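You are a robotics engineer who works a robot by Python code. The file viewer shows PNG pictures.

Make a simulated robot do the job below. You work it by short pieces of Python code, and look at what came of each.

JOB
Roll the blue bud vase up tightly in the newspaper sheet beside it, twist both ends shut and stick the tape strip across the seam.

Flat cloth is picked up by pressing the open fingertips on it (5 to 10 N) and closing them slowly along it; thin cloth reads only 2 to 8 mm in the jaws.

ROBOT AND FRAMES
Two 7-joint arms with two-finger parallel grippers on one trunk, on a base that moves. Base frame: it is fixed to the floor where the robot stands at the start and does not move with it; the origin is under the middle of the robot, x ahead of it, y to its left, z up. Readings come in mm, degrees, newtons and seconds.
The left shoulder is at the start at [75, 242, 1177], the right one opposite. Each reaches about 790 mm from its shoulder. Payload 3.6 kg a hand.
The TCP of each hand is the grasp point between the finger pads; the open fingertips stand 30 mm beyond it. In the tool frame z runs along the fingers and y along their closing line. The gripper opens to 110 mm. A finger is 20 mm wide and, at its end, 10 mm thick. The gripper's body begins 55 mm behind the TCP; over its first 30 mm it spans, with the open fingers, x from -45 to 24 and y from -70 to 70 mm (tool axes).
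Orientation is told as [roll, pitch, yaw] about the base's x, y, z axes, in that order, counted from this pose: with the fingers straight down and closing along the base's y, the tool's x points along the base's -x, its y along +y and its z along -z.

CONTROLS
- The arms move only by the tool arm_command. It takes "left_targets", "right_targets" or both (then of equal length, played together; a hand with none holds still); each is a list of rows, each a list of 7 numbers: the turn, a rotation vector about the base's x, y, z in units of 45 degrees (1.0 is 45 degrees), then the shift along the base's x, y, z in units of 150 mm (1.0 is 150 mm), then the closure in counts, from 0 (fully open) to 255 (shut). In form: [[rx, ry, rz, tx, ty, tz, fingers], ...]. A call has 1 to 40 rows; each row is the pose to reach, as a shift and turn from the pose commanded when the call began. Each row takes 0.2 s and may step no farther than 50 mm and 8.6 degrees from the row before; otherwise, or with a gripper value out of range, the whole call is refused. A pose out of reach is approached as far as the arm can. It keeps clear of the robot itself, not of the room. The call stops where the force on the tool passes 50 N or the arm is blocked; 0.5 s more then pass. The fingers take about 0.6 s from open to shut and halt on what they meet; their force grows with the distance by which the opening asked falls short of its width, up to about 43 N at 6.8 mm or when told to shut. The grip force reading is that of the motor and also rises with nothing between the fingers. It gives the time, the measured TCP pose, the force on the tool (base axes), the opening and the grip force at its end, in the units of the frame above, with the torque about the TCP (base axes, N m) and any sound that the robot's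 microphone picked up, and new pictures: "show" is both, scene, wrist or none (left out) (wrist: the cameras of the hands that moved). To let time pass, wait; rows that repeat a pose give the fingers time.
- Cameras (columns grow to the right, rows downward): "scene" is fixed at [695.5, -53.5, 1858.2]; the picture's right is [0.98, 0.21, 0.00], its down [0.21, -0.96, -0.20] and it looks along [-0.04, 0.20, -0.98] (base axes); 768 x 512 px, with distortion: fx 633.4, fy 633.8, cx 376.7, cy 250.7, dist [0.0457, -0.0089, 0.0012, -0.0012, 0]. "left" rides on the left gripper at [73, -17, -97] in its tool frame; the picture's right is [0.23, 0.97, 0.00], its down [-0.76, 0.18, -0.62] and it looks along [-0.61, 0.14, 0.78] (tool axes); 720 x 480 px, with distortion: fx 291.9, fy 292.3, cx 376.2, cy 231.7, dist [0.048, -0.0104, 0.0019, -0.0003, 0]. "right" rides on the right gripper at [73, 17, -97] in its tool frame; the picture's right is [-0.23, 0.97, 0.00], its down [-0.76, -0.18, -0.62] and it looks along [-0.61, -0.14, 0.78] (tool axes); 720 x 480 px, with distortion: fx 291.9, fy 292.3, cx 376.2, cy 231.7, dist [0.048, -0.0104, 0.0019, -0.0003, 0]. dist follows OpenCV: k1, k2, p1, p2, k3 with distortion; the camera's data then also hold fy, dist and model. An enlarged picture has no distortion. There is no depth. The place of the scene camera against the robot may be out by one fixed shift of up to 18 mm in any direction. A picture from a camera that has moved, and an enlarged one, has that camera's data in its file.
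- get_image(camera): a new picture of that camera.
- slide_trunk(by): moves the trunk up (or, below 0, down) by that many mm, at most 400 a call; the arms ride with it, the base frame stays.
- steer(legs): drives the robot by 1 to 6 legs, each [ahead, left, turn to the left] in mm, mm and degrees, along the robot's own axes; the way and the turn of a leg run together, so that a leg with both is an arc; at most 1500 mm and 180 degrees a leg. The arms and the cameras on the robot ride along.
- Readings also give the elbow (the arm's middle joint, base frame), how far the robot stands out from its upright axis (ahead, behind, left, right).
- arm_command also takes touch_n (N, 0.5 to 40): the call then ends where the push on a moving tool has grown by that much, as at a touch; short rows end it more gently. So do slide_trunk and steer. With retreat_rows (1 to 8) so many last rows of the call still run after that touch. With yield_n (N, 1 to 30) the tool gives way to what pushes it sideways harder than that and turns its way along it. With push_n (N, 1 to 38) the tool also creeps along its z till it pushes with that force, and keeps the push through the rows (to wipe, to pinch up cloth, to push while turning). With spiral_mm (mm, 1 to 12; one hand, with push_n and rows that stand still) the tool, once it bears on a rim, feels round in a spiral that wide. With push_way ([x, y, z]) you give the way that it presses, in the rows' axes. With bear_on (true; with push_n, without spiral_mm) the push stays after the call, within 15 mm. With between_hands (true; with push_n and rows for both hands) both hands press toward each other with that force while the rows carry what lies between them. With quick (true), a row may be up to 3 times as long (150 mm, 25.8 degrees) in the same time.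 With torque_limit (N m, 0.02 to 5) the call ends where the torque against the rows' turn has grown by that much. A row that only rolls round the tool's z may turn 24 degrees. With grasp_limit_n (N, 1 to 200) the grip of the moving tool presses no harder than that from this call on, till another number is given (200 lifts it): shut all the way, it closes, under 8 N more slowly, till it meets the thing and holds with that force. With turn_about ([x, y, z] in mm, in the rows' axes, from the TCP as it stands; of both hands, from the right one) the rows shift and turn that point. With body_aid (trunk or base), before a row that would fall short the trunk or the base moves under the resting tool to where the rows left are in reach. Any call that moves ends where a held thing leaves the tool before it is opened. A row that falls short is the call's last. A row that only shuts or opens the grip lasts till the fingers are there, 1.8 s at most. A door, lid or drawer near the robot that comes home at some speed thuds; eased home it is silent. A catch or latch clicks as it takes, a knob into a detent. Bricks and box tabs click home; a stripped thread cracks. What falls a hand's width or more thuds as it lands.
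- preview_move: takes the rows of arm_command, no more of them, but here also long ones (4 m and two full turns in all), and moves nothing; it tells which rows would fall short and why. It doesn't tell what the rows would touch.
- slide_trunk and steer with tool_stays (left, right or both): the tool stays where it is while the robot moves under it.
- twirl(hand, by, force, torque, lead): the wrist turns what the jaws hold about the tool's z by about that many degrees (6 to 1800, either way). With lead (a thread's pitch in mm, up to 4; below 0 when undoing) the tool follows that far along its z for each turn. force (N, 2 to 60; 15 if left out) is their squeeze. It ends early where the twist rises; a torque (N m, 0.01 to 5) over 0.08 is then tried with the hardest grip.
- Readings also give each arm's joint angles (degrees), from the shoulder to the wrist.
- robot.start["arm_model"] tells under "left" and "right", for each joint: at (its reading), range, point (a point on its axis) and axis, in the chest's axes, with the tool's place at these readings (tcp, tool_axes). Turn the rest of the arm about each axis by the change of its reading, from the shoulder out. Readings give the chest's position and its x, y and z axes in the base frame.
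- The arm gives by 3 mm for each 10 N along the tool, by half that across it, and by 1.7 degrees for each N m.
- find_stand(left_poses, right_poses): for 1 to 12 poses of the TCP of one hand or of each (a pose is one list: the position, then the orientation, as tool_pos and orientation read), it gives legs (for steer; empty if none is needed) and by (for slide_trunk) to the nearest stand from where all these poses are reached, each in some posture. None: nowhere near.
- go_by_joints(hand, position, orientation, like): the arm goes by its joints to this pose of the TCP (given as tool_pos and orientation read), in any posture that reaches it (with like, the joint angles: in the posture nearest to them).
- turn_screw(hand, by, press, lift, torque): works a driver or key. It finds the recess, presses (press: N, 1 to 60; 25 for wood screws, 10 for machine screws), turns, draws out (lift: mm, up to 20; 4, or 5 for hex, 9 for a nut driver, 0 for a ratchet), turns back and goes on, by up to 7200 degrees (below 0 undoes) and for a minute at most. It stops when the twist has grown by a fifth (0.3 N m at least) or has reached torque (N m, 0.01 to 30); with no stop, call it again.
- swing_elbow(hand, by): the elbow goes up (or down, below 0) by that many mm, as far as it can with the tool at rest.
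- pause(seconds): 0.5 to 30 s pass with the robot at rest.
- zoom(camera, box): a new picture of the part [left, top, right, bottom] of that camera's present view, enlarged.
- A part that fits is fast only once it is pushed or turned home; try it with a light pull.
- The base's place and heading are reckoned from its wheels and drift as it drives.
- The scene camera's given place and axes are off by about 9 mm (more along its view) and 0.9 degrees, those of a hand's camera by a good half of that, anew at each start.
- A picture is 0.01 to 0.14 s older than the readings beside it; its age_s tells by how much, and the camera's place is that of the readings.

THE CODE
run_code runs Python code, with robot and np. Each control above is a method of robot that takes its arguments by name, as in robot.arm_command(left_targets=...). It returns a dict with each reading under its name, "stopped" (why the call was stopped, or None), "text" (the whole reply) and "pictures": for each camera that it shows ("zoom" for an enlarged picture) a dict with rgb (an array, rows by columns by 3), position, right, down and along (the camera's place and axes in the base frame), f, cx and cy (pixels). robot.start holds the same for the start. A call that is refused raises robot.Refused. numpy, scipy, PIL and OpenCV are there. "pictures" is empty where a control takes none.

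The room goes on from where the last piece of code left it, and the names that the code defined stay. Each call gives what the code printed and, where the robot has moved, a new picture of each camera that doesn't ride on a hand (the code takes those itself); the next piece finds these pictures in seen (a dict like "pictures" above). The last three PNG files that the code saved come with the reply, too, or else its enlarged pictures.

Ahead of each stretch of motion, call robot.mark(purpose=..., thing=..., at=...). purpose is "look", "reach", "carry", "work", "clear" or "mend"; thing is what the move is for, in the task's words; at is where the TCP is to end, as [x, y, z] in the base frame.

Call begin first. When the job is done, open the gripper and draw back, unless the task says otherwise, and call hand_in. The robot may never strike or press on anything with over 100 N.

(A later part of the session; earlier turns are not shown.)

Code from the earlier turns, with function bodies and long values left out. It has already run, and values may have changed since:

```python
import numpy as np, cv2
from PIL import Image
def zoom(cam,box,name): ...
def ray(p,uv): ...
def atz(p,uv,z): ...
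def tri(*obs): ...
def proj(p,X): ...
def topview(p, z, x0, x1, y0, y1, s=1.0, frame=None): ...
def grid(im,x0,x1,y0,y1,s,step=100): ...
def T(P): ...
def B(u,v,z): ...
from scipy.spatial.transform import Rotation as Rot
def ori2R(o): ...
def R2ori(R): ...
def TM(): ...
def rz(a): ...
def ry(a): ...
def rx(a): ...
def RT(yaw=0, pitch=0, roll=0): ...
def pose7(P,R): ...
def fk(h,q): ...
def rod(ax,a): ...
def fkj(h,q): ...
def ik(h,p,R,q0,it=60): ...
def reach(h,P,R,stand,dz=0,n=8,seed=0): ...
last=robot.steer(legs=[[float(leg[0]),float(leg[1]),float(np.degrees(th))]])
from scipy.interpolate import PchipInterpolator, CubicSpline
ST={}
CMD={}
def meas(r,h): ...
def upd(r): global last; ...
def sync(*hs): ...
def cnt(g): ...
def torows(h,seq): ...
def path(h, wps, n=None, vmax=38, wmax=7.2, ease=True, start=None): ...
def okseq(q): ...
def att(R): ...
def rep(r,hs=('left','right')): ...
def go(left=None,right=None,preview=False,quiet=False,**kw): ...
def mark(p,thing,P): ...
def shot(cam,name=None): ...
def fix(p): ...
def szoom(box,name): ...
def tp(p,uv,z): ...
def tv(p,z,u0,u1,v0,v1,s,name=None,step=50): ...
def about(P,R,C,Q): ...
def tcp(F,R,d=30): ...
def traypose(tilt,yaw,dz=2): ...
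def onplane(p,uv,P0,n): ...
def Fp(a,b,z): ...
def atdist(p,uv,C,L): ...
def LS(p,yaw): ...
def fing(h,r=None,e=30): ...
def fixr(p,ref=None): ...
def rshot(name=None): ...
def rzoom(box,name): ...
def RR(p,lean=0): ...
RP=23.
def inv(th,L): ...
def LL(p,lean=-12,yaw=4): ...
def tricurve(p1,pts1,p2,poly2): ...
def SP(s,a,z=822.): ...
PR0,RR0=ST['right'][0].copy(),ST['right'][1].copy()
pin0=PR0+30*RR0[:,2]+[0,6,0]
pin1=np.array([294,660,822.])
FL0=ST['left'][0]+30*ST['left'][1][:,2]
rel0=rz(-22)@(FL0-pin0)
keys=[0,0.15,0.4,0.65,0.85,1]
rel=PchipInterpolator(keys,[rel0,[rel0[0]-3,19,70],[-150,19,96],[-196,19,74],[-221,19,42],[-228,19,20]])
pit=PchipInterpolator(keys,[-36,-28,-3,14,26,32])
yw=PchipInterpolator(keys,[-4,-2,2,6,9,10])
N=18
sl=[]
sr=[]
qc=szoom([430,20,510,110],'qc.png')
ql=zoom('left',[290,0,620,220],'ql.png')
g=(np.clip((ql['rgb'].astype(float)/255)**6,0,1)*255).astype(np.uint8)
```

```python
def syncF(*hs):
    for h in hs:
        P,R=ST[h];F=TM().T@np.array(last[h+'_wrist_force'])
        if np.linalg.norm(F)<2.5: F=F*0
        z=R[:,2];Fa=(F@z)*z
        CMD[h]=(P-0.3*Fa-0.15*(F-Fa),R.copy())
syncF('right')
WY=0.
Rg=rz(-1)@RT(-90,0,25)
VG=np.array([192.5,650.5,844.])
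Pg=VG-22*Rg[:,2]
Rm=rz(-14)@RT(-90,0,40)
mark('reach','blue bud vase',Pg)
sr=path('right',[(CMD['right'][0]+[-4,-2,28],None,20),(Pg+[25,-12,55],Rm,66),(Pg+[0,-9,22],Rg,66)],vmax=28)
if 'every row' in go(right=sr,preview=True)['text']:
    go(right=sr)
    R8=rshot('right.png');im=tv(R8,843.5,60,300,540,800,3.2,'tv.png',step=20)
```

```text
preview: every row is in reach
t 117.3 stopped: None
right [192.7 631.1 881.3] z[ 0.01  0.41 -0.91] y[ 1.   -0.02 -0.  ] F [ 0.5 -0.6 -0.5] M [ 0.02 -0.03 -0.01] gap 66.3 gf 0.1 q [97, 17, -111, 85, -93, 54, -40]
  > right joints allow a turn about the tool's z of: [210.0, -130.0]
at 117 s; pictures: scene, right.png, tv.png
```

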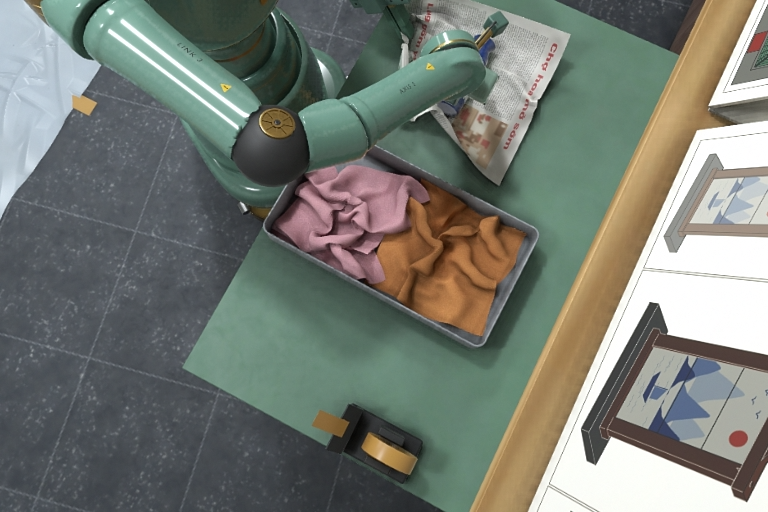

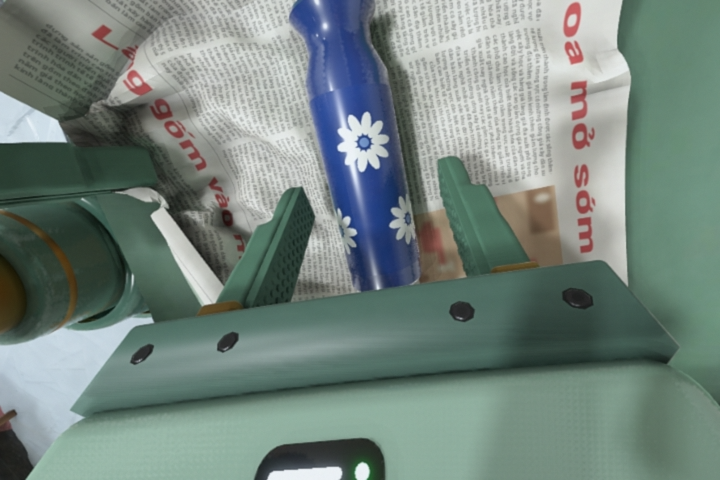

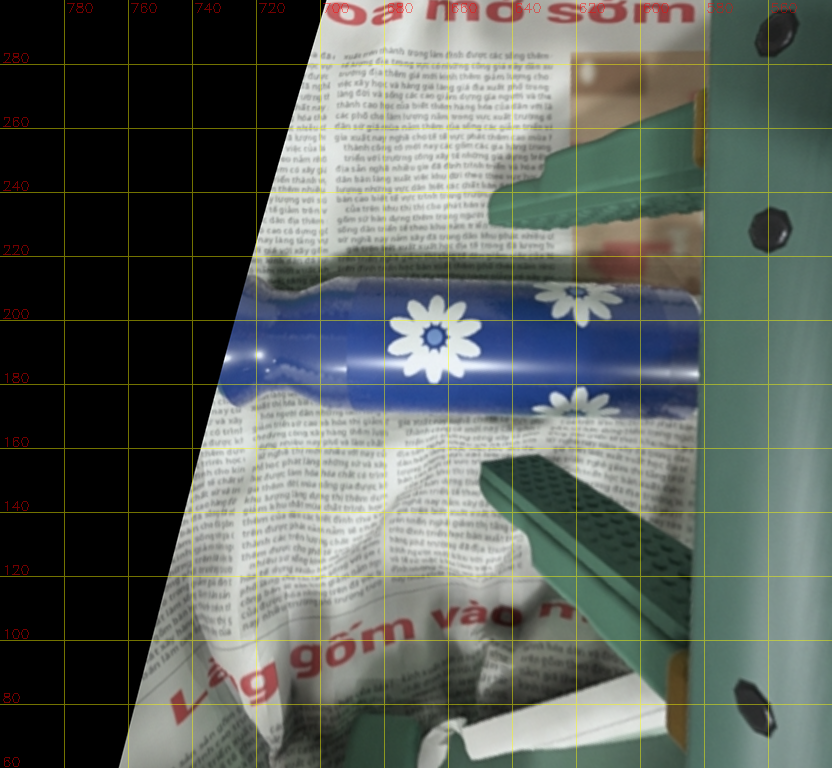

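```python
VG=np.array([192,650.5,844.]);Pg=VG-22*Rg[:,2]
go(right=path('right',[(Pg,Rg,58)],n=3))
go(right=[(Pg,Rg,0)],grasp_limit_n=14)
Rp_=rz(3)@RT(-90,0,25)
VP=np.array([135,653,844.])
mark('carry','blue bud vase',VP-22*Rp_[:,2])
sr=path('right',[(Pg+[-8,0,16],Rg,0),(VP+[8,0,20]-22*Rp_[:,2],Rp_,0),(VP+[0,0,10]-22*Rp_[:,2],Rp_,0)],vmax=18)
go(right=sr)
go(right=path('right',[(VP+[0,0,-4]-22*Rp_[:,2],Rp_,0)],n=4,ease=False),touch_n=7)
R8=rshot('right.png');qb=szoom([345,0,595,185],'qb.png');im=tv(qb,823,0,380,480,860,2.2,'tv.png',step=20)
```

```text
t 118.8 stopped: None
right [192.8 639.9 860.1] z[ 0.01  0.41 -0.91] y[ 1.   -0.02 -0.  ] F [0.8 0.3 0.1] M [-0.02 -0.03  0.  ] gap 58.2 gf 0.1 q [94, 15, -111, 82, -94, 52, -40]
  > right joints allow a turn about the tool's z of: [210.0, -130.0]
t 120.4 stopped: None
right [192.6 639.8 860.5] z[ 0.    0.41 -0.91] y[ 1.   -0.02 -0.  ] F [0.9 0.2 1.1] M [ 0.04  0.   -0.01] gap 42.6 gf 12.1 q [94, 15, -111, 82, -94, 52, -40]
  > right joints allow a turn about the tool's z of: [210.0, -130.0]
t 122.1 stopped: None
right [135.9 642.2 870.9] z[-0.02  0.41 -0.91] y[ 1.    0.05 -0.  ] F [-0.   0.8 -0.6] M [-0.05  0.03 -0.01] gap 42.6 gf 12.1 q [97, 18, -113, 96, -100, 50, -29]
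  > right joints allow a turn about the tool's z of: [240.0, -140.0]
t 123.8 stopped: stopped in row 4 (right hand): the force on the tool changed by as much as was asked; the commanded pose now lies on the row's line, as far along as the tool got
right [135.8 642.9 861.5] z[-0.02  0.41 -0.91] y[ 1.    0.05 -0.  ] F [ 0.6 -0.2 -0.9] M [-0.01 -0.02  0.03] gap 42.6 gf 12.4 q [96, 17, -114, 95, -101, 49, -30]
  > right joints allow a turn about the tool's z of: [240.0, -140.0]
  > stopped in row 4 (right hand): the force on the tool changed by as much as was asked; the commanded pose now lies on the row's line, as far along as the tool got
at 124 s; pictures: scene, right.png, qb.png, tv.png
```

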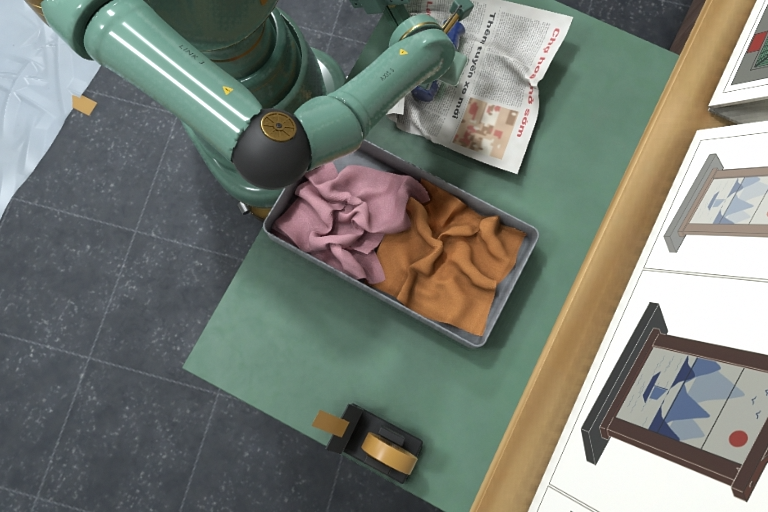

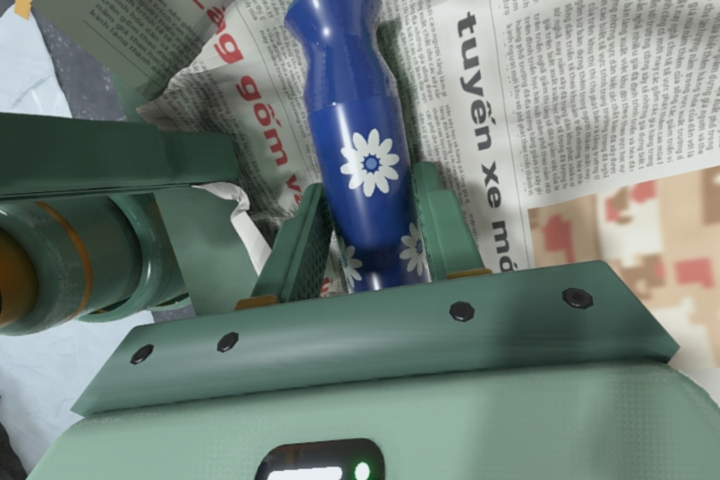

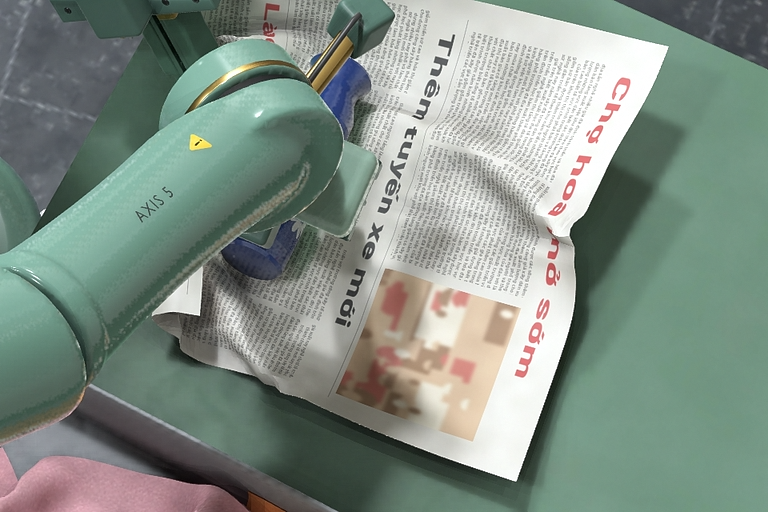

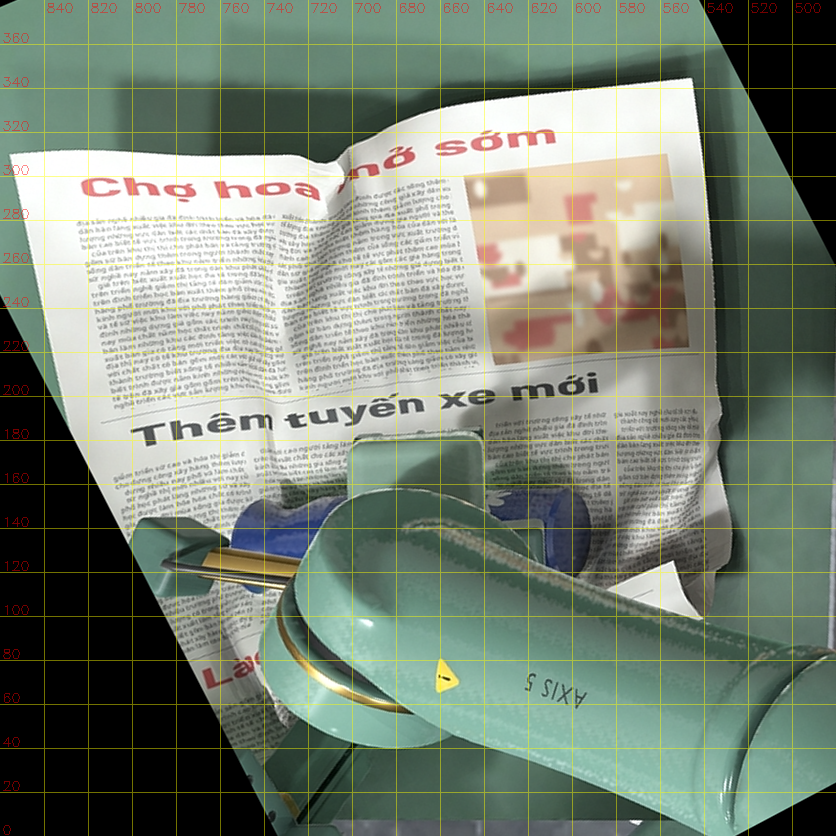

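```python
sync('right')
P,R=CMD['right'];G=P+18.4*R[:,2];print('G',G)
P2,R2_=about(P,R,G,rz(4));P2=P2+[-0.5,6,0]
mark('carry','blue bud vase',P2)
go(right=path('right',[((P+P2)/2+[0,0,2.5],rz(2)@R,0),(P2+[0,0,-0.3],R2_,0)],n=3))
WY=7.
VC=G+[-0.5,6,0]+rz(WY)@[0,7,0];VC[2]=844.3;print('vase centre',VC)
def W(f,a,z): 
    X=VC+rz(WY)@[f,a,0];X[2]=z;return X
Rc=RR(0,25)
P,R=CMD['right']
mark('reach','newspaper sheet',tcp(W(-22,-48,838),Rc))
sr=[(P,R,50),(P,R,56)]+path('right',[(tcp(W(0,-22,880),Rc),Rc,62),(tcp(W(-18,-58,903),Rc),Rc,104)],start=(P,R,56),vmax=22)
if 'every row' in go(right=sr,preview=True)['text']:
    go(right=sr,grasp_limit_n=12)
    R8=rshot('right.png');im=tv(R8,850,30,260,520,780,3.2,'tv.png',step=20);qb=szoom([345,0,595,185],'qb.png')
```

```text
G [135.38 650.53 844.76]
t 125.4 stopped: None
right [136.9 648.  860.3] z[-0.05  0.41 -0.91] y[ 0.99  0.12 -0.  ] F [ 0.2 -0.8  1.4] M [0.04 0.01 0.01] gap 42.6 gf 12.4 q [95, 16, -113, 93, -98, 51, -36]
  > right joints allow a turn about the tool's z of: [240.0, -130.0]
vase centre [134.03 663.48 844.3 ]
preview: every row is in reach
t 127.9 stopped: None
right [125.6 589.  928. ] z[-0.05  0.42 -0.91] y[0.99 0.13 0.  ] F [-0.2 -0.1  0.2] M [-0.01  0.03 -0.01] gap 103.5 gf 0.1 q [104, 29, -111, 107, -95, 56, -39]
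  > right joints allow a turn about the tool's z of: [210.0, -130.0]
at 128 s; pictures: scene, right.png, tv.png, qb.png
```

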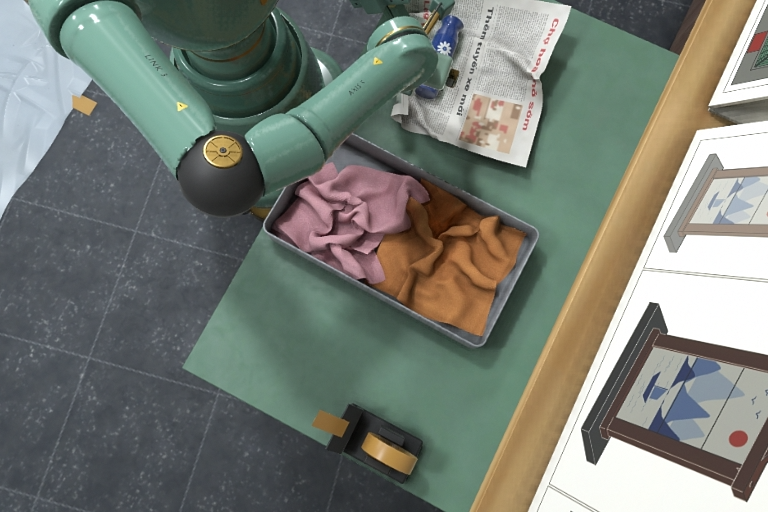

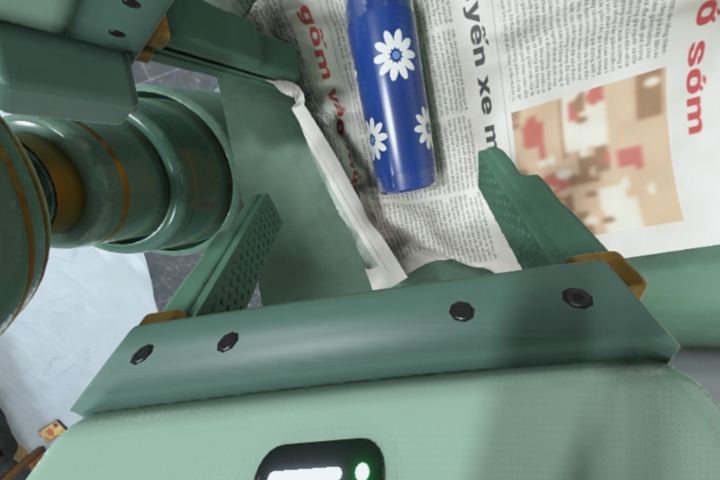

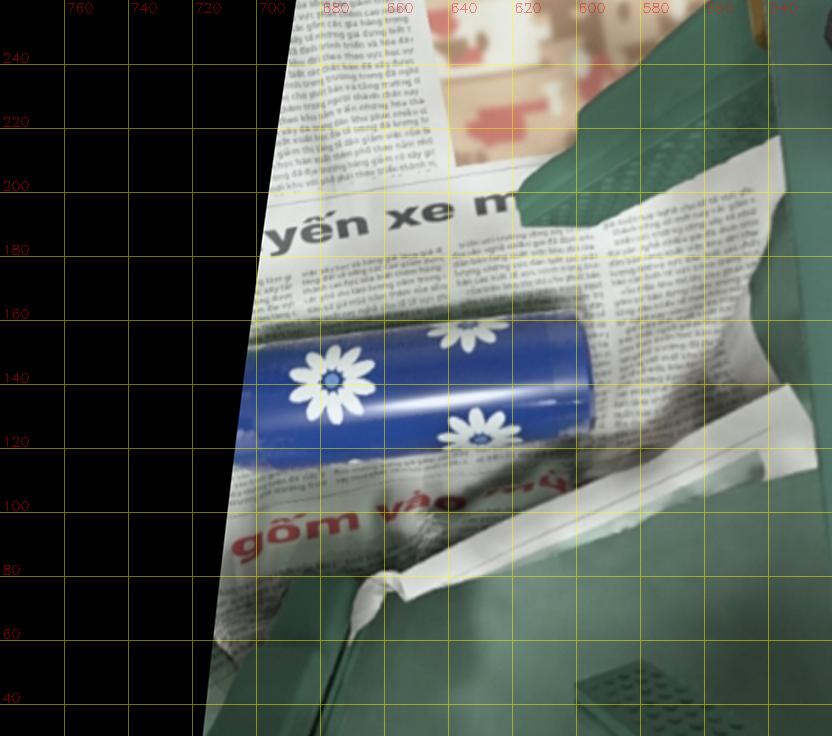

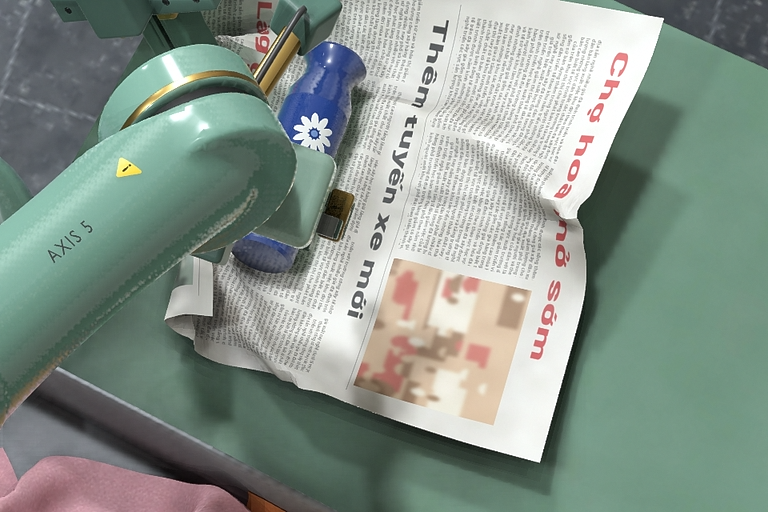

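```python
VC=np.array([134.5,665,844.3])
Rc=RR(0,30)
sr=path('right',[(tcp(W(-22,-50,850),Rc),Rc,100),(tcp(W(-22,-45,837),Rc),Rc,100)],vmax=22)
mark('work','blue bud vase',tcp(W(0,-45,837),Rc))
def invW(th,L,a):
    t=np.radians(th);l=L-RP*t
    return W(-np.sin(t)*RP-np.cos(t)*l,a,VC[2]-np.cos(t)*RP+np.sin(t)*l)
def LW(p,lean=-14,dy=0): return rz(WY+dy)@RT(-90,p,lean)
sl=path('left',[(tcp(invW(32,75,13),LW(26,-11,2)),LW(26,-11,2),0),(tcp(invW(60,76,14),LW(14,-13)),LW(14,-13),0),(tcp(invW(90,76,14),LW(-4)),LW(-4),0)],n=9)
sr2=[(tcp(W(-22+22*k/8,-45,837),Rc),Rc,100-(100-47)*k/8) for k in range(1,9)]+[(tcp(W(0,-45,837),Rc),Rc,30)]
hold=[(*CMD['left'],0)]*len(sr)
if 'every row' in go(hold+sl,sr+sr2,preview=True)['text']:
    go(right=sr)
    go(sl,sr2,touch_n=7)
    R8=rshot('right.png');qb=szoom([345,0,595,185],'qb.png');L8=shot('left','left.png')
```

```text
preview: every row is in reach
t 129.3 stopped: None
right [119.7 601.1 861.8] z[-0.06  0.49 -0.87] y[ 0.99  0.13 -0.  ] F [0.1 0.3 0.2] M [ 0.01 -0.02  0.03] gap 100.6 gf 0.1 q [93, 28, -112, 102, -98, 46, -40]
  > right joints allow a turn about the tool's z of: [250.0, -130.0]
t 134.1 stopped: None
left [110.7 684.  910.6] z[-0.04 -0.25 -0.97] y[ 0.99  0.12 -0.07] F [ 0.1  0.1 -1.5] M [ 0.01 -0.02  0.  ] gap 1.8 gf 25.9 q [85, 33, -90, 110, 108, -87, 19]
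right [143.6 604.5 862.9] z[-0.07  0.49 -0.87] y[ 0.99  0.13 -0.  ] F [-0.2 -0.3  2. ] M [-0.04  0.06  0.  ] gap 43.3 gf 9.4 q [92, 26, -110, 96, -94, 49, -47]
  > left joints allow a turn about the tool's z of: [200.0, -160.0]
  > right joints allow a turn about the tool's z of: [220.0, -120.0]
at 135 s; pictures: scene, right.png, qb.png, left.png
```

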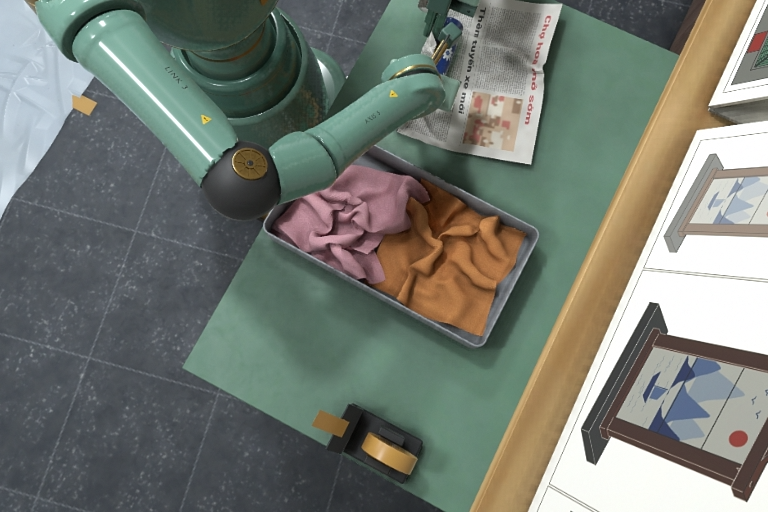

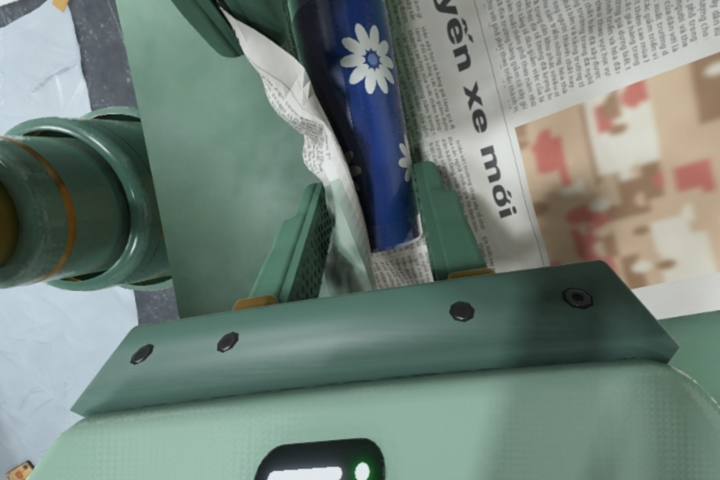

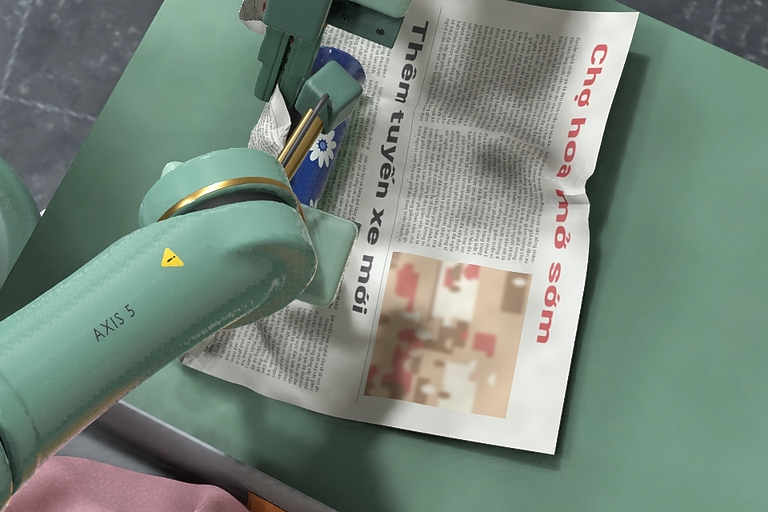

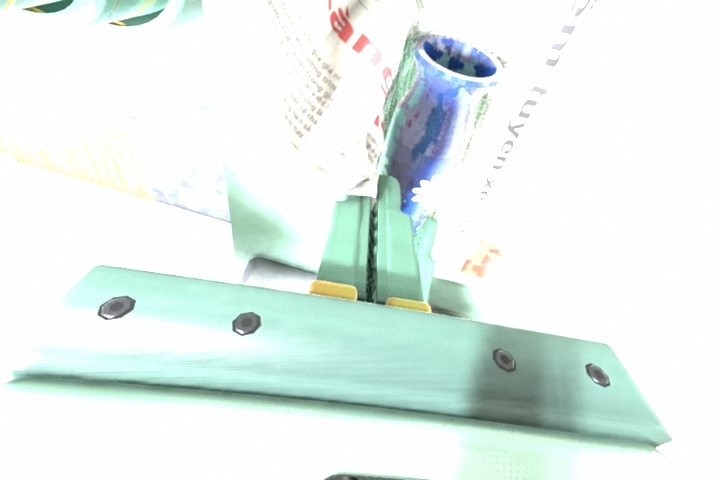

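```python
def yawof(A_,B_): d=np.array(A_)-np.array(B_);return round(float(np.degrees(np.arctan2(-d[0],d[1]))),1)
a1,a2,a3=tp(qb,(440,8),828),tp(qb,(388,250),824),tp(qb,(358,403),828);print(a1,a2,a3,yawof(a1,a2),yawof(a2,a3))
im=tv(qb,826,40,380,500,880,2.2,'tv.png',step=20)
im=tv(R8,843.5,60,260,540,720,4,'tv2.png',step=20)
```

```text
[169.  810.2 828. ] [210.8 646.4 824. ] [238.  545.3 828. ] 14.3 15.1
at 135 s; pictures: tv.png, tv2.png
```

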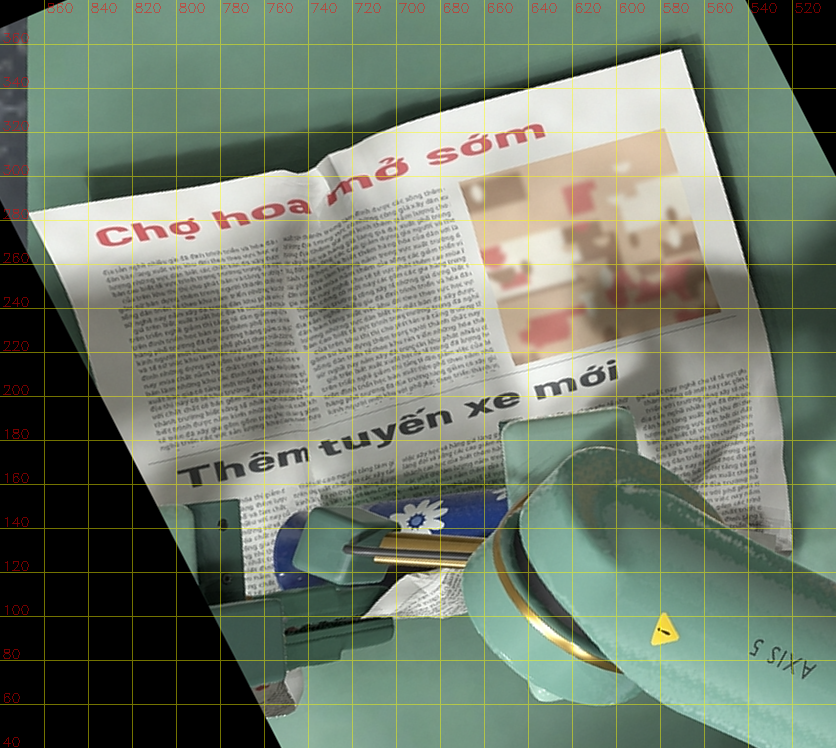

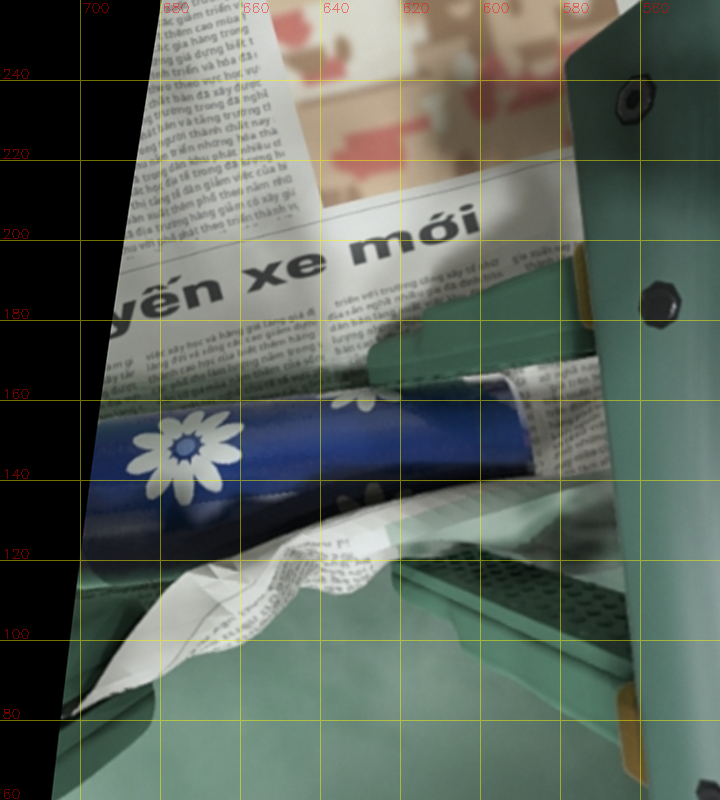

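```python
sl=path('left',[(tcp(invW(112,77,14),LW(-18)),LW(-18),0),(tcp(invW(135,78,14),LW(-33)),LW(-33),0)],n=6)
mark('work','newspaper sheet',sl[-1][0])
if 'every row' in go(sl,preview=True)['text']:
    go(sl,touch_n=5);rep(last,('right',))
    R8=rshot('right.png');qb=szoom([345,0,595,185],'qb.png');L8=shot('left','left.png')
```

```text
preview: every row is in reach
t 137.8 stopped: None
left [148.2 688.5 899.3] z[-0.5  -0.31 -0.81] y[ 0.83  0.1  -0.55] F [-0.8  0.6 -0.5] M [ 0.02 -0.   -0.06] gap 1.8 gf 25.6 q [84, 22, -90, 74, 147, -105, 2]
  > left joints allow a turn about the tool's z of: [210.0, -190.0]
t 137.8 stopped: None
right [142.2 605.5 863.2] z[-0.06  0.49 -0.87] y[ 0.99  0.13 -0.  ] F [ 1.9 -0.   1.2] M [-0.05  0.03 -0.11] gap 43.3 gf 9.2 q [92, 26, -110, 97, -94, 48, -46]
  > left joints allow a turn about the tool's z of: [210.0, -190.0]
at 139 s; pictures: scene, right.png, qb.png, left.png
```

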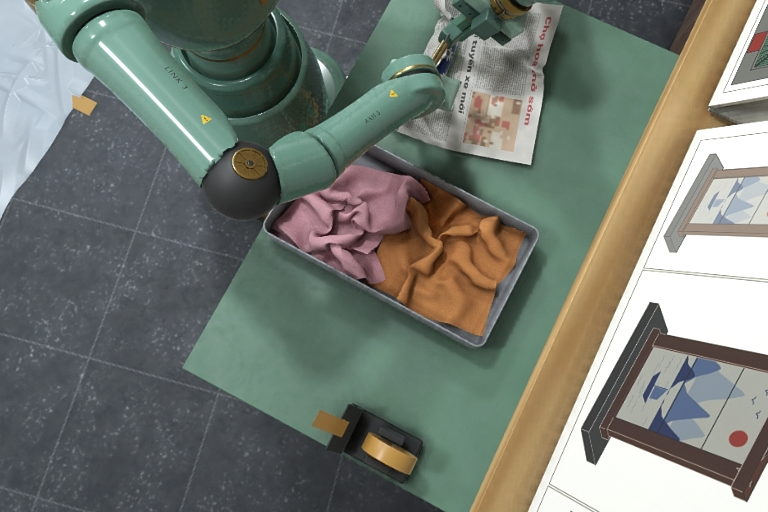

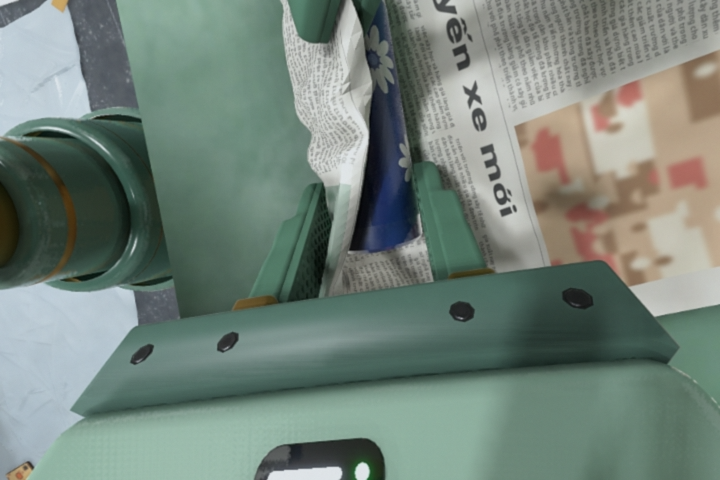

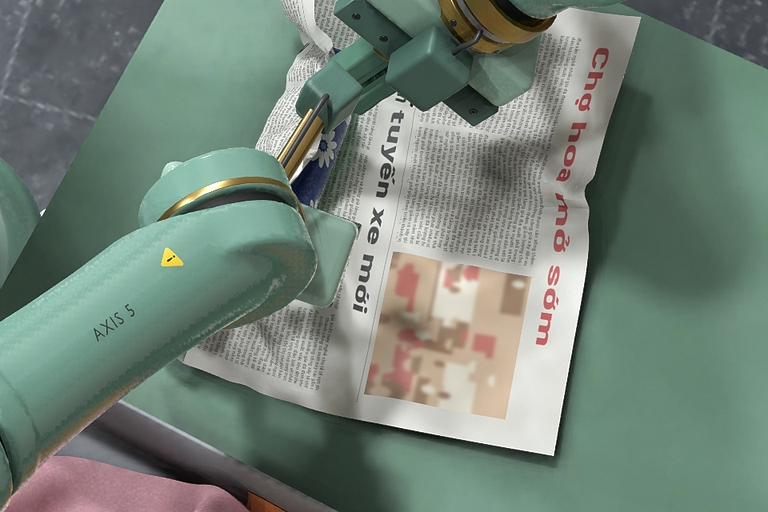

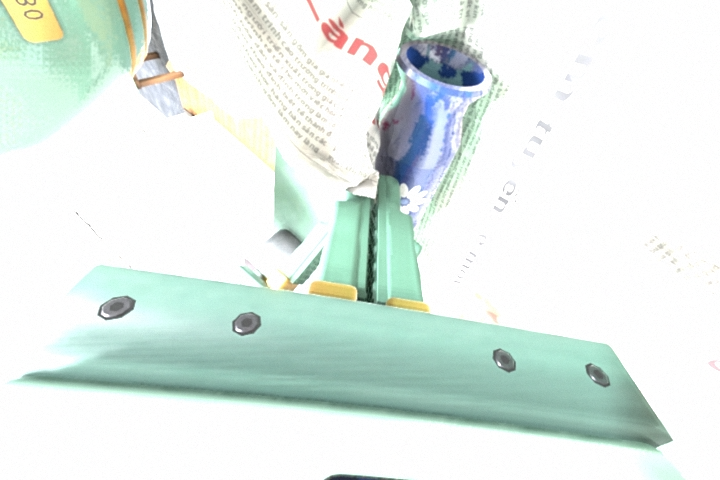

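```python
P,R=CMD['left']
Rt=rz(12)@RT(-90,-8,0)
Ft=W(100,24,822)
mark('mend','newspaper sheet',tcp(Ft,Rt))
P1=P+[0,0,3]
sl=[(P+[0,0,1],R,9),(P1,R,16)]+path('left',[(P1-30*R[:,2],R,18),(tcp(W(70,24,895),Rt),Rt,18),(tcp(Ft+[0,0,12],Rt),Rt,18)],start=(P1,R,16),vmax=24)
if 'every row' in go(sl,preview=True)['text']:
    go(sl,grasp_limit_n=200)
    R8=rshot('right.png');qb=szoom([345,0,595,185],'qb.png');L8=shot('left','left.png')
    a1,a2=tp(qb,(388,250),824),tp(qb,(358,403),828)
```

```text
preview: every row is in reach
t 142.0 stopped: None
left [234.5 701.8 859.8] z[-0.14 -0.04 -0.99] y[ 0.97  0.21 -0.14] F [0.2 0.1 0.3] M [-0.02 -0.01  0.  ] gap 17.7 gf 0.0 q [86, 14, -95, 63, 120, -98, 1]
  > left joints allow a turn about the tool's z of: [180.0, -190.0]
at 143 s; pictures: scene, right.png, qb.png, left.png
```

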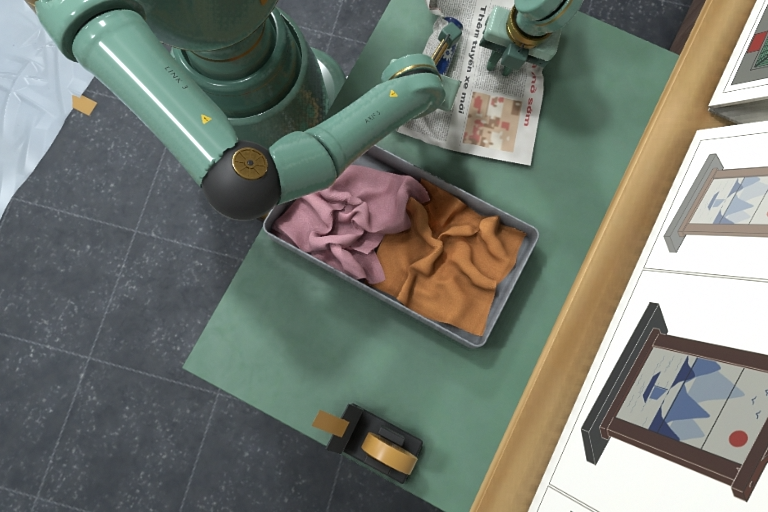

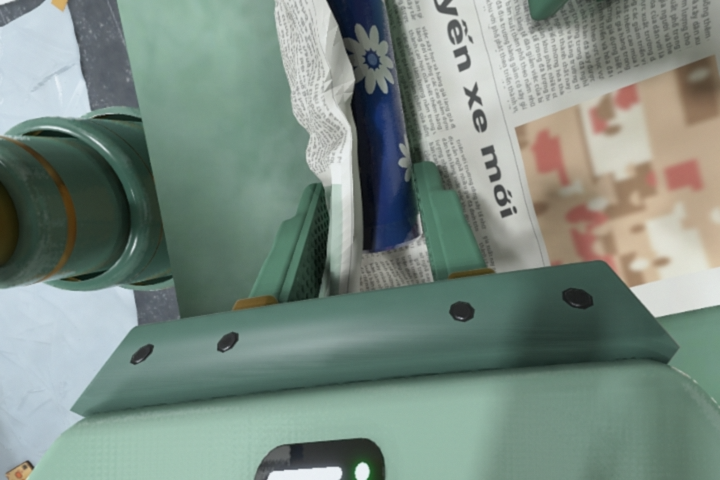

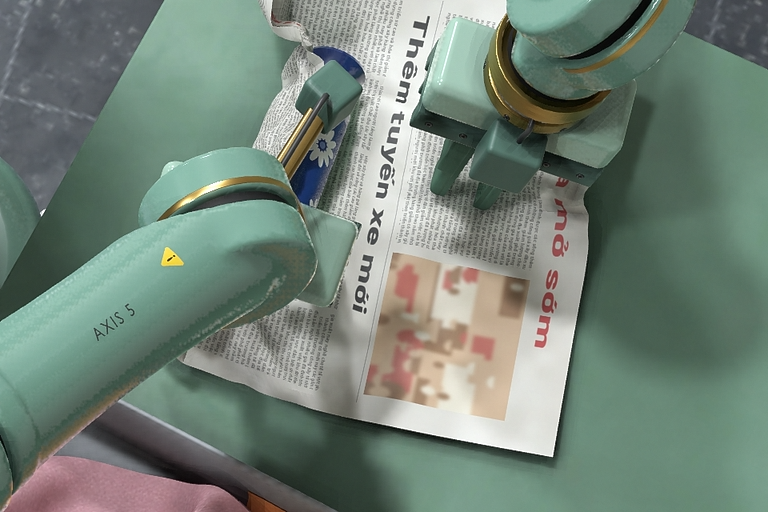

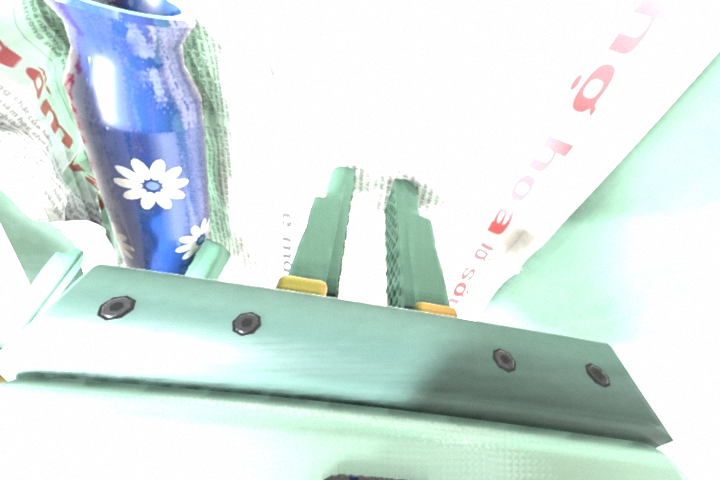

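```python
P,R=CMD['left']
go(path('left',[(P+[0,0,-14],R,18)],n=4,ease=False),touch_n=4)
P,R=CMD['left'];piv=W(-30,-45,822)
sl=[(P,R,18)]*3+[(*about(P,R,piv,rz(-9*k/5)),18) for k in range(1,6)]
go(sl,push_n=9,push_way=[0,0,-1]);rep(last,('right',))
R8=rshot('right.png');qb=szoom([345,0,595,185],'qb.png');im=tv(qb,826,40,380,500,880,2.2,'tv.png',step=20)
```

```text
t 146.5 stopped: stopped in row 4 (left hand): the force on the tool changed by as much as was asked; the commanded pose now lies on the row's line, as far along as the tool got
left [235.5 702.  853.6] z[-0.14 -0.03 -0.99] y[ 0.97  0.21 -0.14] F [0.6 0.6 1.9] M [ 0.03 -0.05  0.01] gap 17.8 gf 0.1 q [86, 13, -94, 62, 119, -97, 0]
  > left joints allow a turn about the tool's z of: [180.0, -190.0]
  > stopped in row 4 (left hand): the force on the tool changed by as much as was asked; the commanded pose now lies on the row's line, as far along as the tool got
t 148.6 stopped: None
left [246.7 681.7 852.6] z[-0.14 -0.01 -0.99] y[ 0.99  0.06 -0.14] F [-1.4  2.2  8.2] M [ 0.06 -0.08  0.  ] gap 17.1 gf 0.0 q [85, 7, -93, 53, 119, -100, -10]
  > left joints allow a turn about the tool's z of: [160.0, -200.0]
t 148.6 stopped: None
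right [142.1 605.3 863.1] z[-0.06  0.49 -0.87] y[0.99 0.12 0.  ] F [ 0.8 -0.8  0.5] M [-0.07 -0.09 -0.17] gap 43.3 gf 9.5 q [92, 26, -110, 97, -94, 48, -46]
  > left joints allow a turn about the tool's z of: [160.0, -200.0]
at 149 s; pictures: scene, right.png, qb.png, tv.png
```

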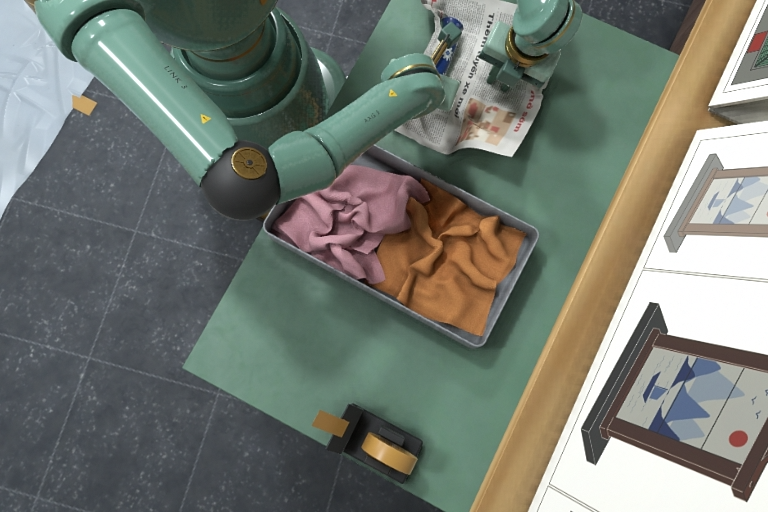

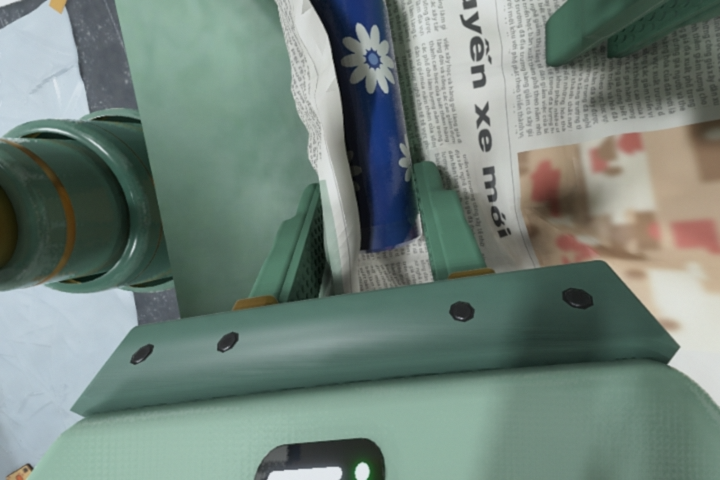

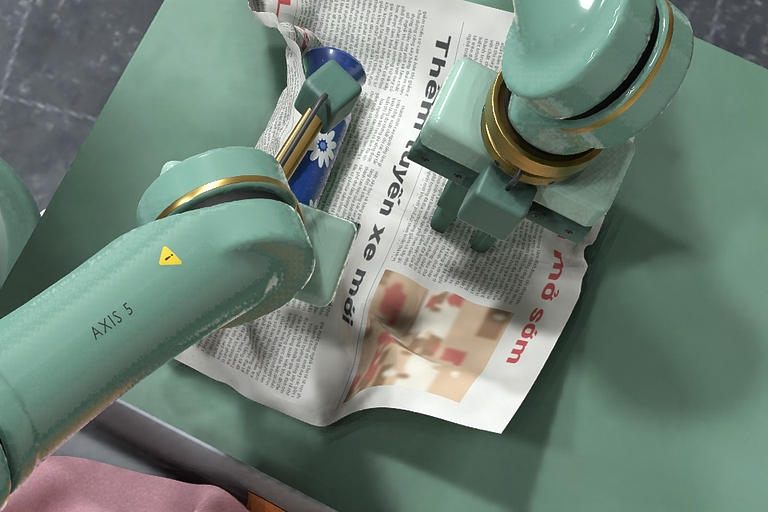

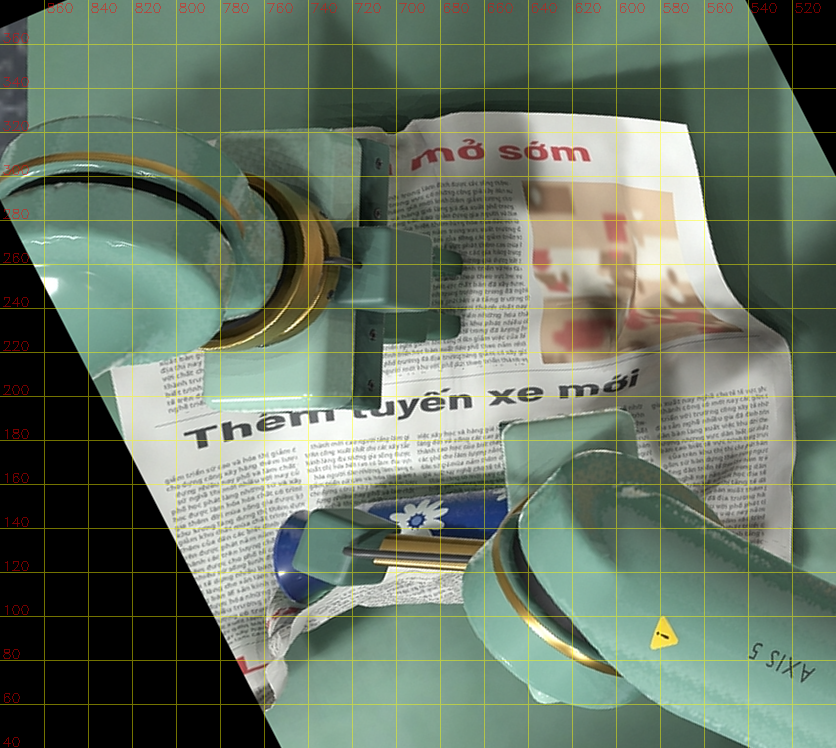

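```python
sync('right')
def rollseq(h,C0,ang,n,adv,gap=0,lift=lambda t:0,shift=(0,0,0),dyaw=0,start=None):
    # turn the held roll forward by ang about its axis through C0, advancing adv mm
    P,R=start or CMD[h];ax=rz(WY)@[0,1,0];f=rz(WY)@[1,0,0];out=[]
    for k in range(1,n+1):
        t=k/n;t=0.7*t+0.3*(0.5-0.5*np.cos(np.pi*t))
        p,r=about(P,R,C0,rz(dyaw*t)@Rot.from_rotvec(ax*np.radians(ang*t)).as_matrix())
        out.append((p+f*adv*t+[0,0,lift(t)]+np.array(shift)*t,r,gap))
    return out
sr=rollseq('right',VC,25,5,9.5,lift=lambda t:1.5*t*t)
mark('work','blue bud vase',sr[-1][0])
go(right=sr,touch_n=8);rep(last,('left',))
VC=W(9.5,0,844.3)
R8=rshot('right.png');qb=szoom([345,0,595,185],'qb.png')
```

```text
t 150.9 stopped: None
right [159.  606.2 863.5] z[-0.42  0.45 -0.79] y[ 0.9   0.11 -0.42] F [-0.4  0.1 -0.6] M [-0.11 -0.02  0.01] gap 43.3 gf 9.7 q [88, 16, -106, 69, -73, 78, -74]
  > right joints allow a turn about the tool's z of: [260.0, -100.0]
t 150.9 stopped: None
left [247.4 681.7 853.6] z[-0.14 -0.01 -0.99] y[ 0.99  0.06 -0.14] F [-0.2  1.3  7.5] M [ 0.01 -0.08  0.02] gap 17.6 gf 0.1 q [85, 7, -93, 53, 119, -100, -10]
  > right joints allow a turn about the tool's z of: [260.0, -100.0]
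at 152 s; pictures: scene, right.png, qb.png
```

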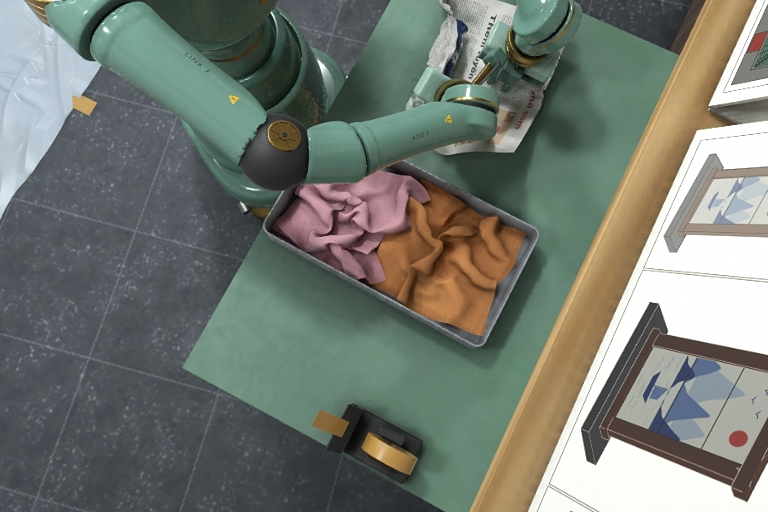

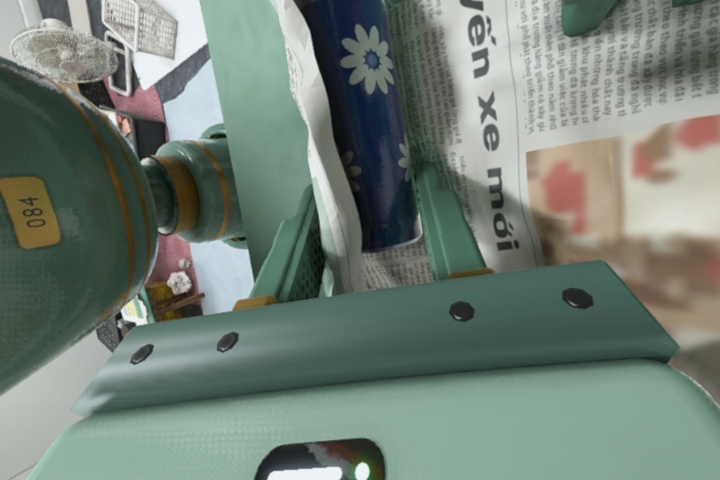

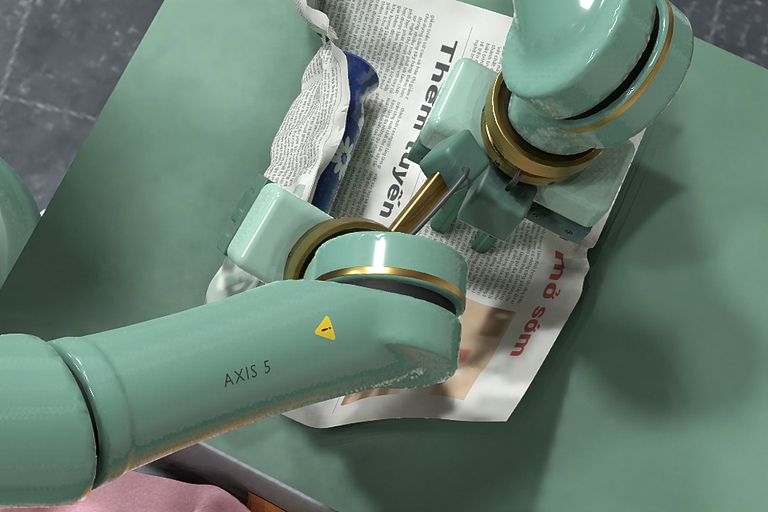

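```python
syncF('left')
P,R=CMD['left']
Rw=LW(5,-10)
Fw=W(-75,112,925)
mark('reach','newspaper sheet',tcp(W(-90,105,840),Rw))
sl=path('left',[(P+[0,10,22],R,18),(tcp(W(55,85,915),LW(-4,-8)),LW(-4,-8),20),(tcp(Fw,Rw),Rw,20)],vmax=28)
if 'every row' in go(sl,preview=True)['text']:
    go(sl)
    R8=rshot();qb=szoom([345,0,595,185],'qb.png');L8=shot('left','left.png');im=tv(qb,826,40,380,500,880,2.2,'tv.png',step=20)
```

```text
preview: every row is in reach
t 154.7 stopped: None
left [ 55.  770.7 952.4] z[ 0.1  -0.16 -0.98] y[0.99 0.12 0.08] F [-0.5 -0.   0.2] M [0.01 0.02 0.02] gap 19.6 gf 0.0 q [92, 51, -92, 135, 105, -93, 28]
  > left joints allow a turn about the tool's z of: [200.0, -150.0]
at 155 s; pictures: scene, qb.png, left.png, tv.png
```

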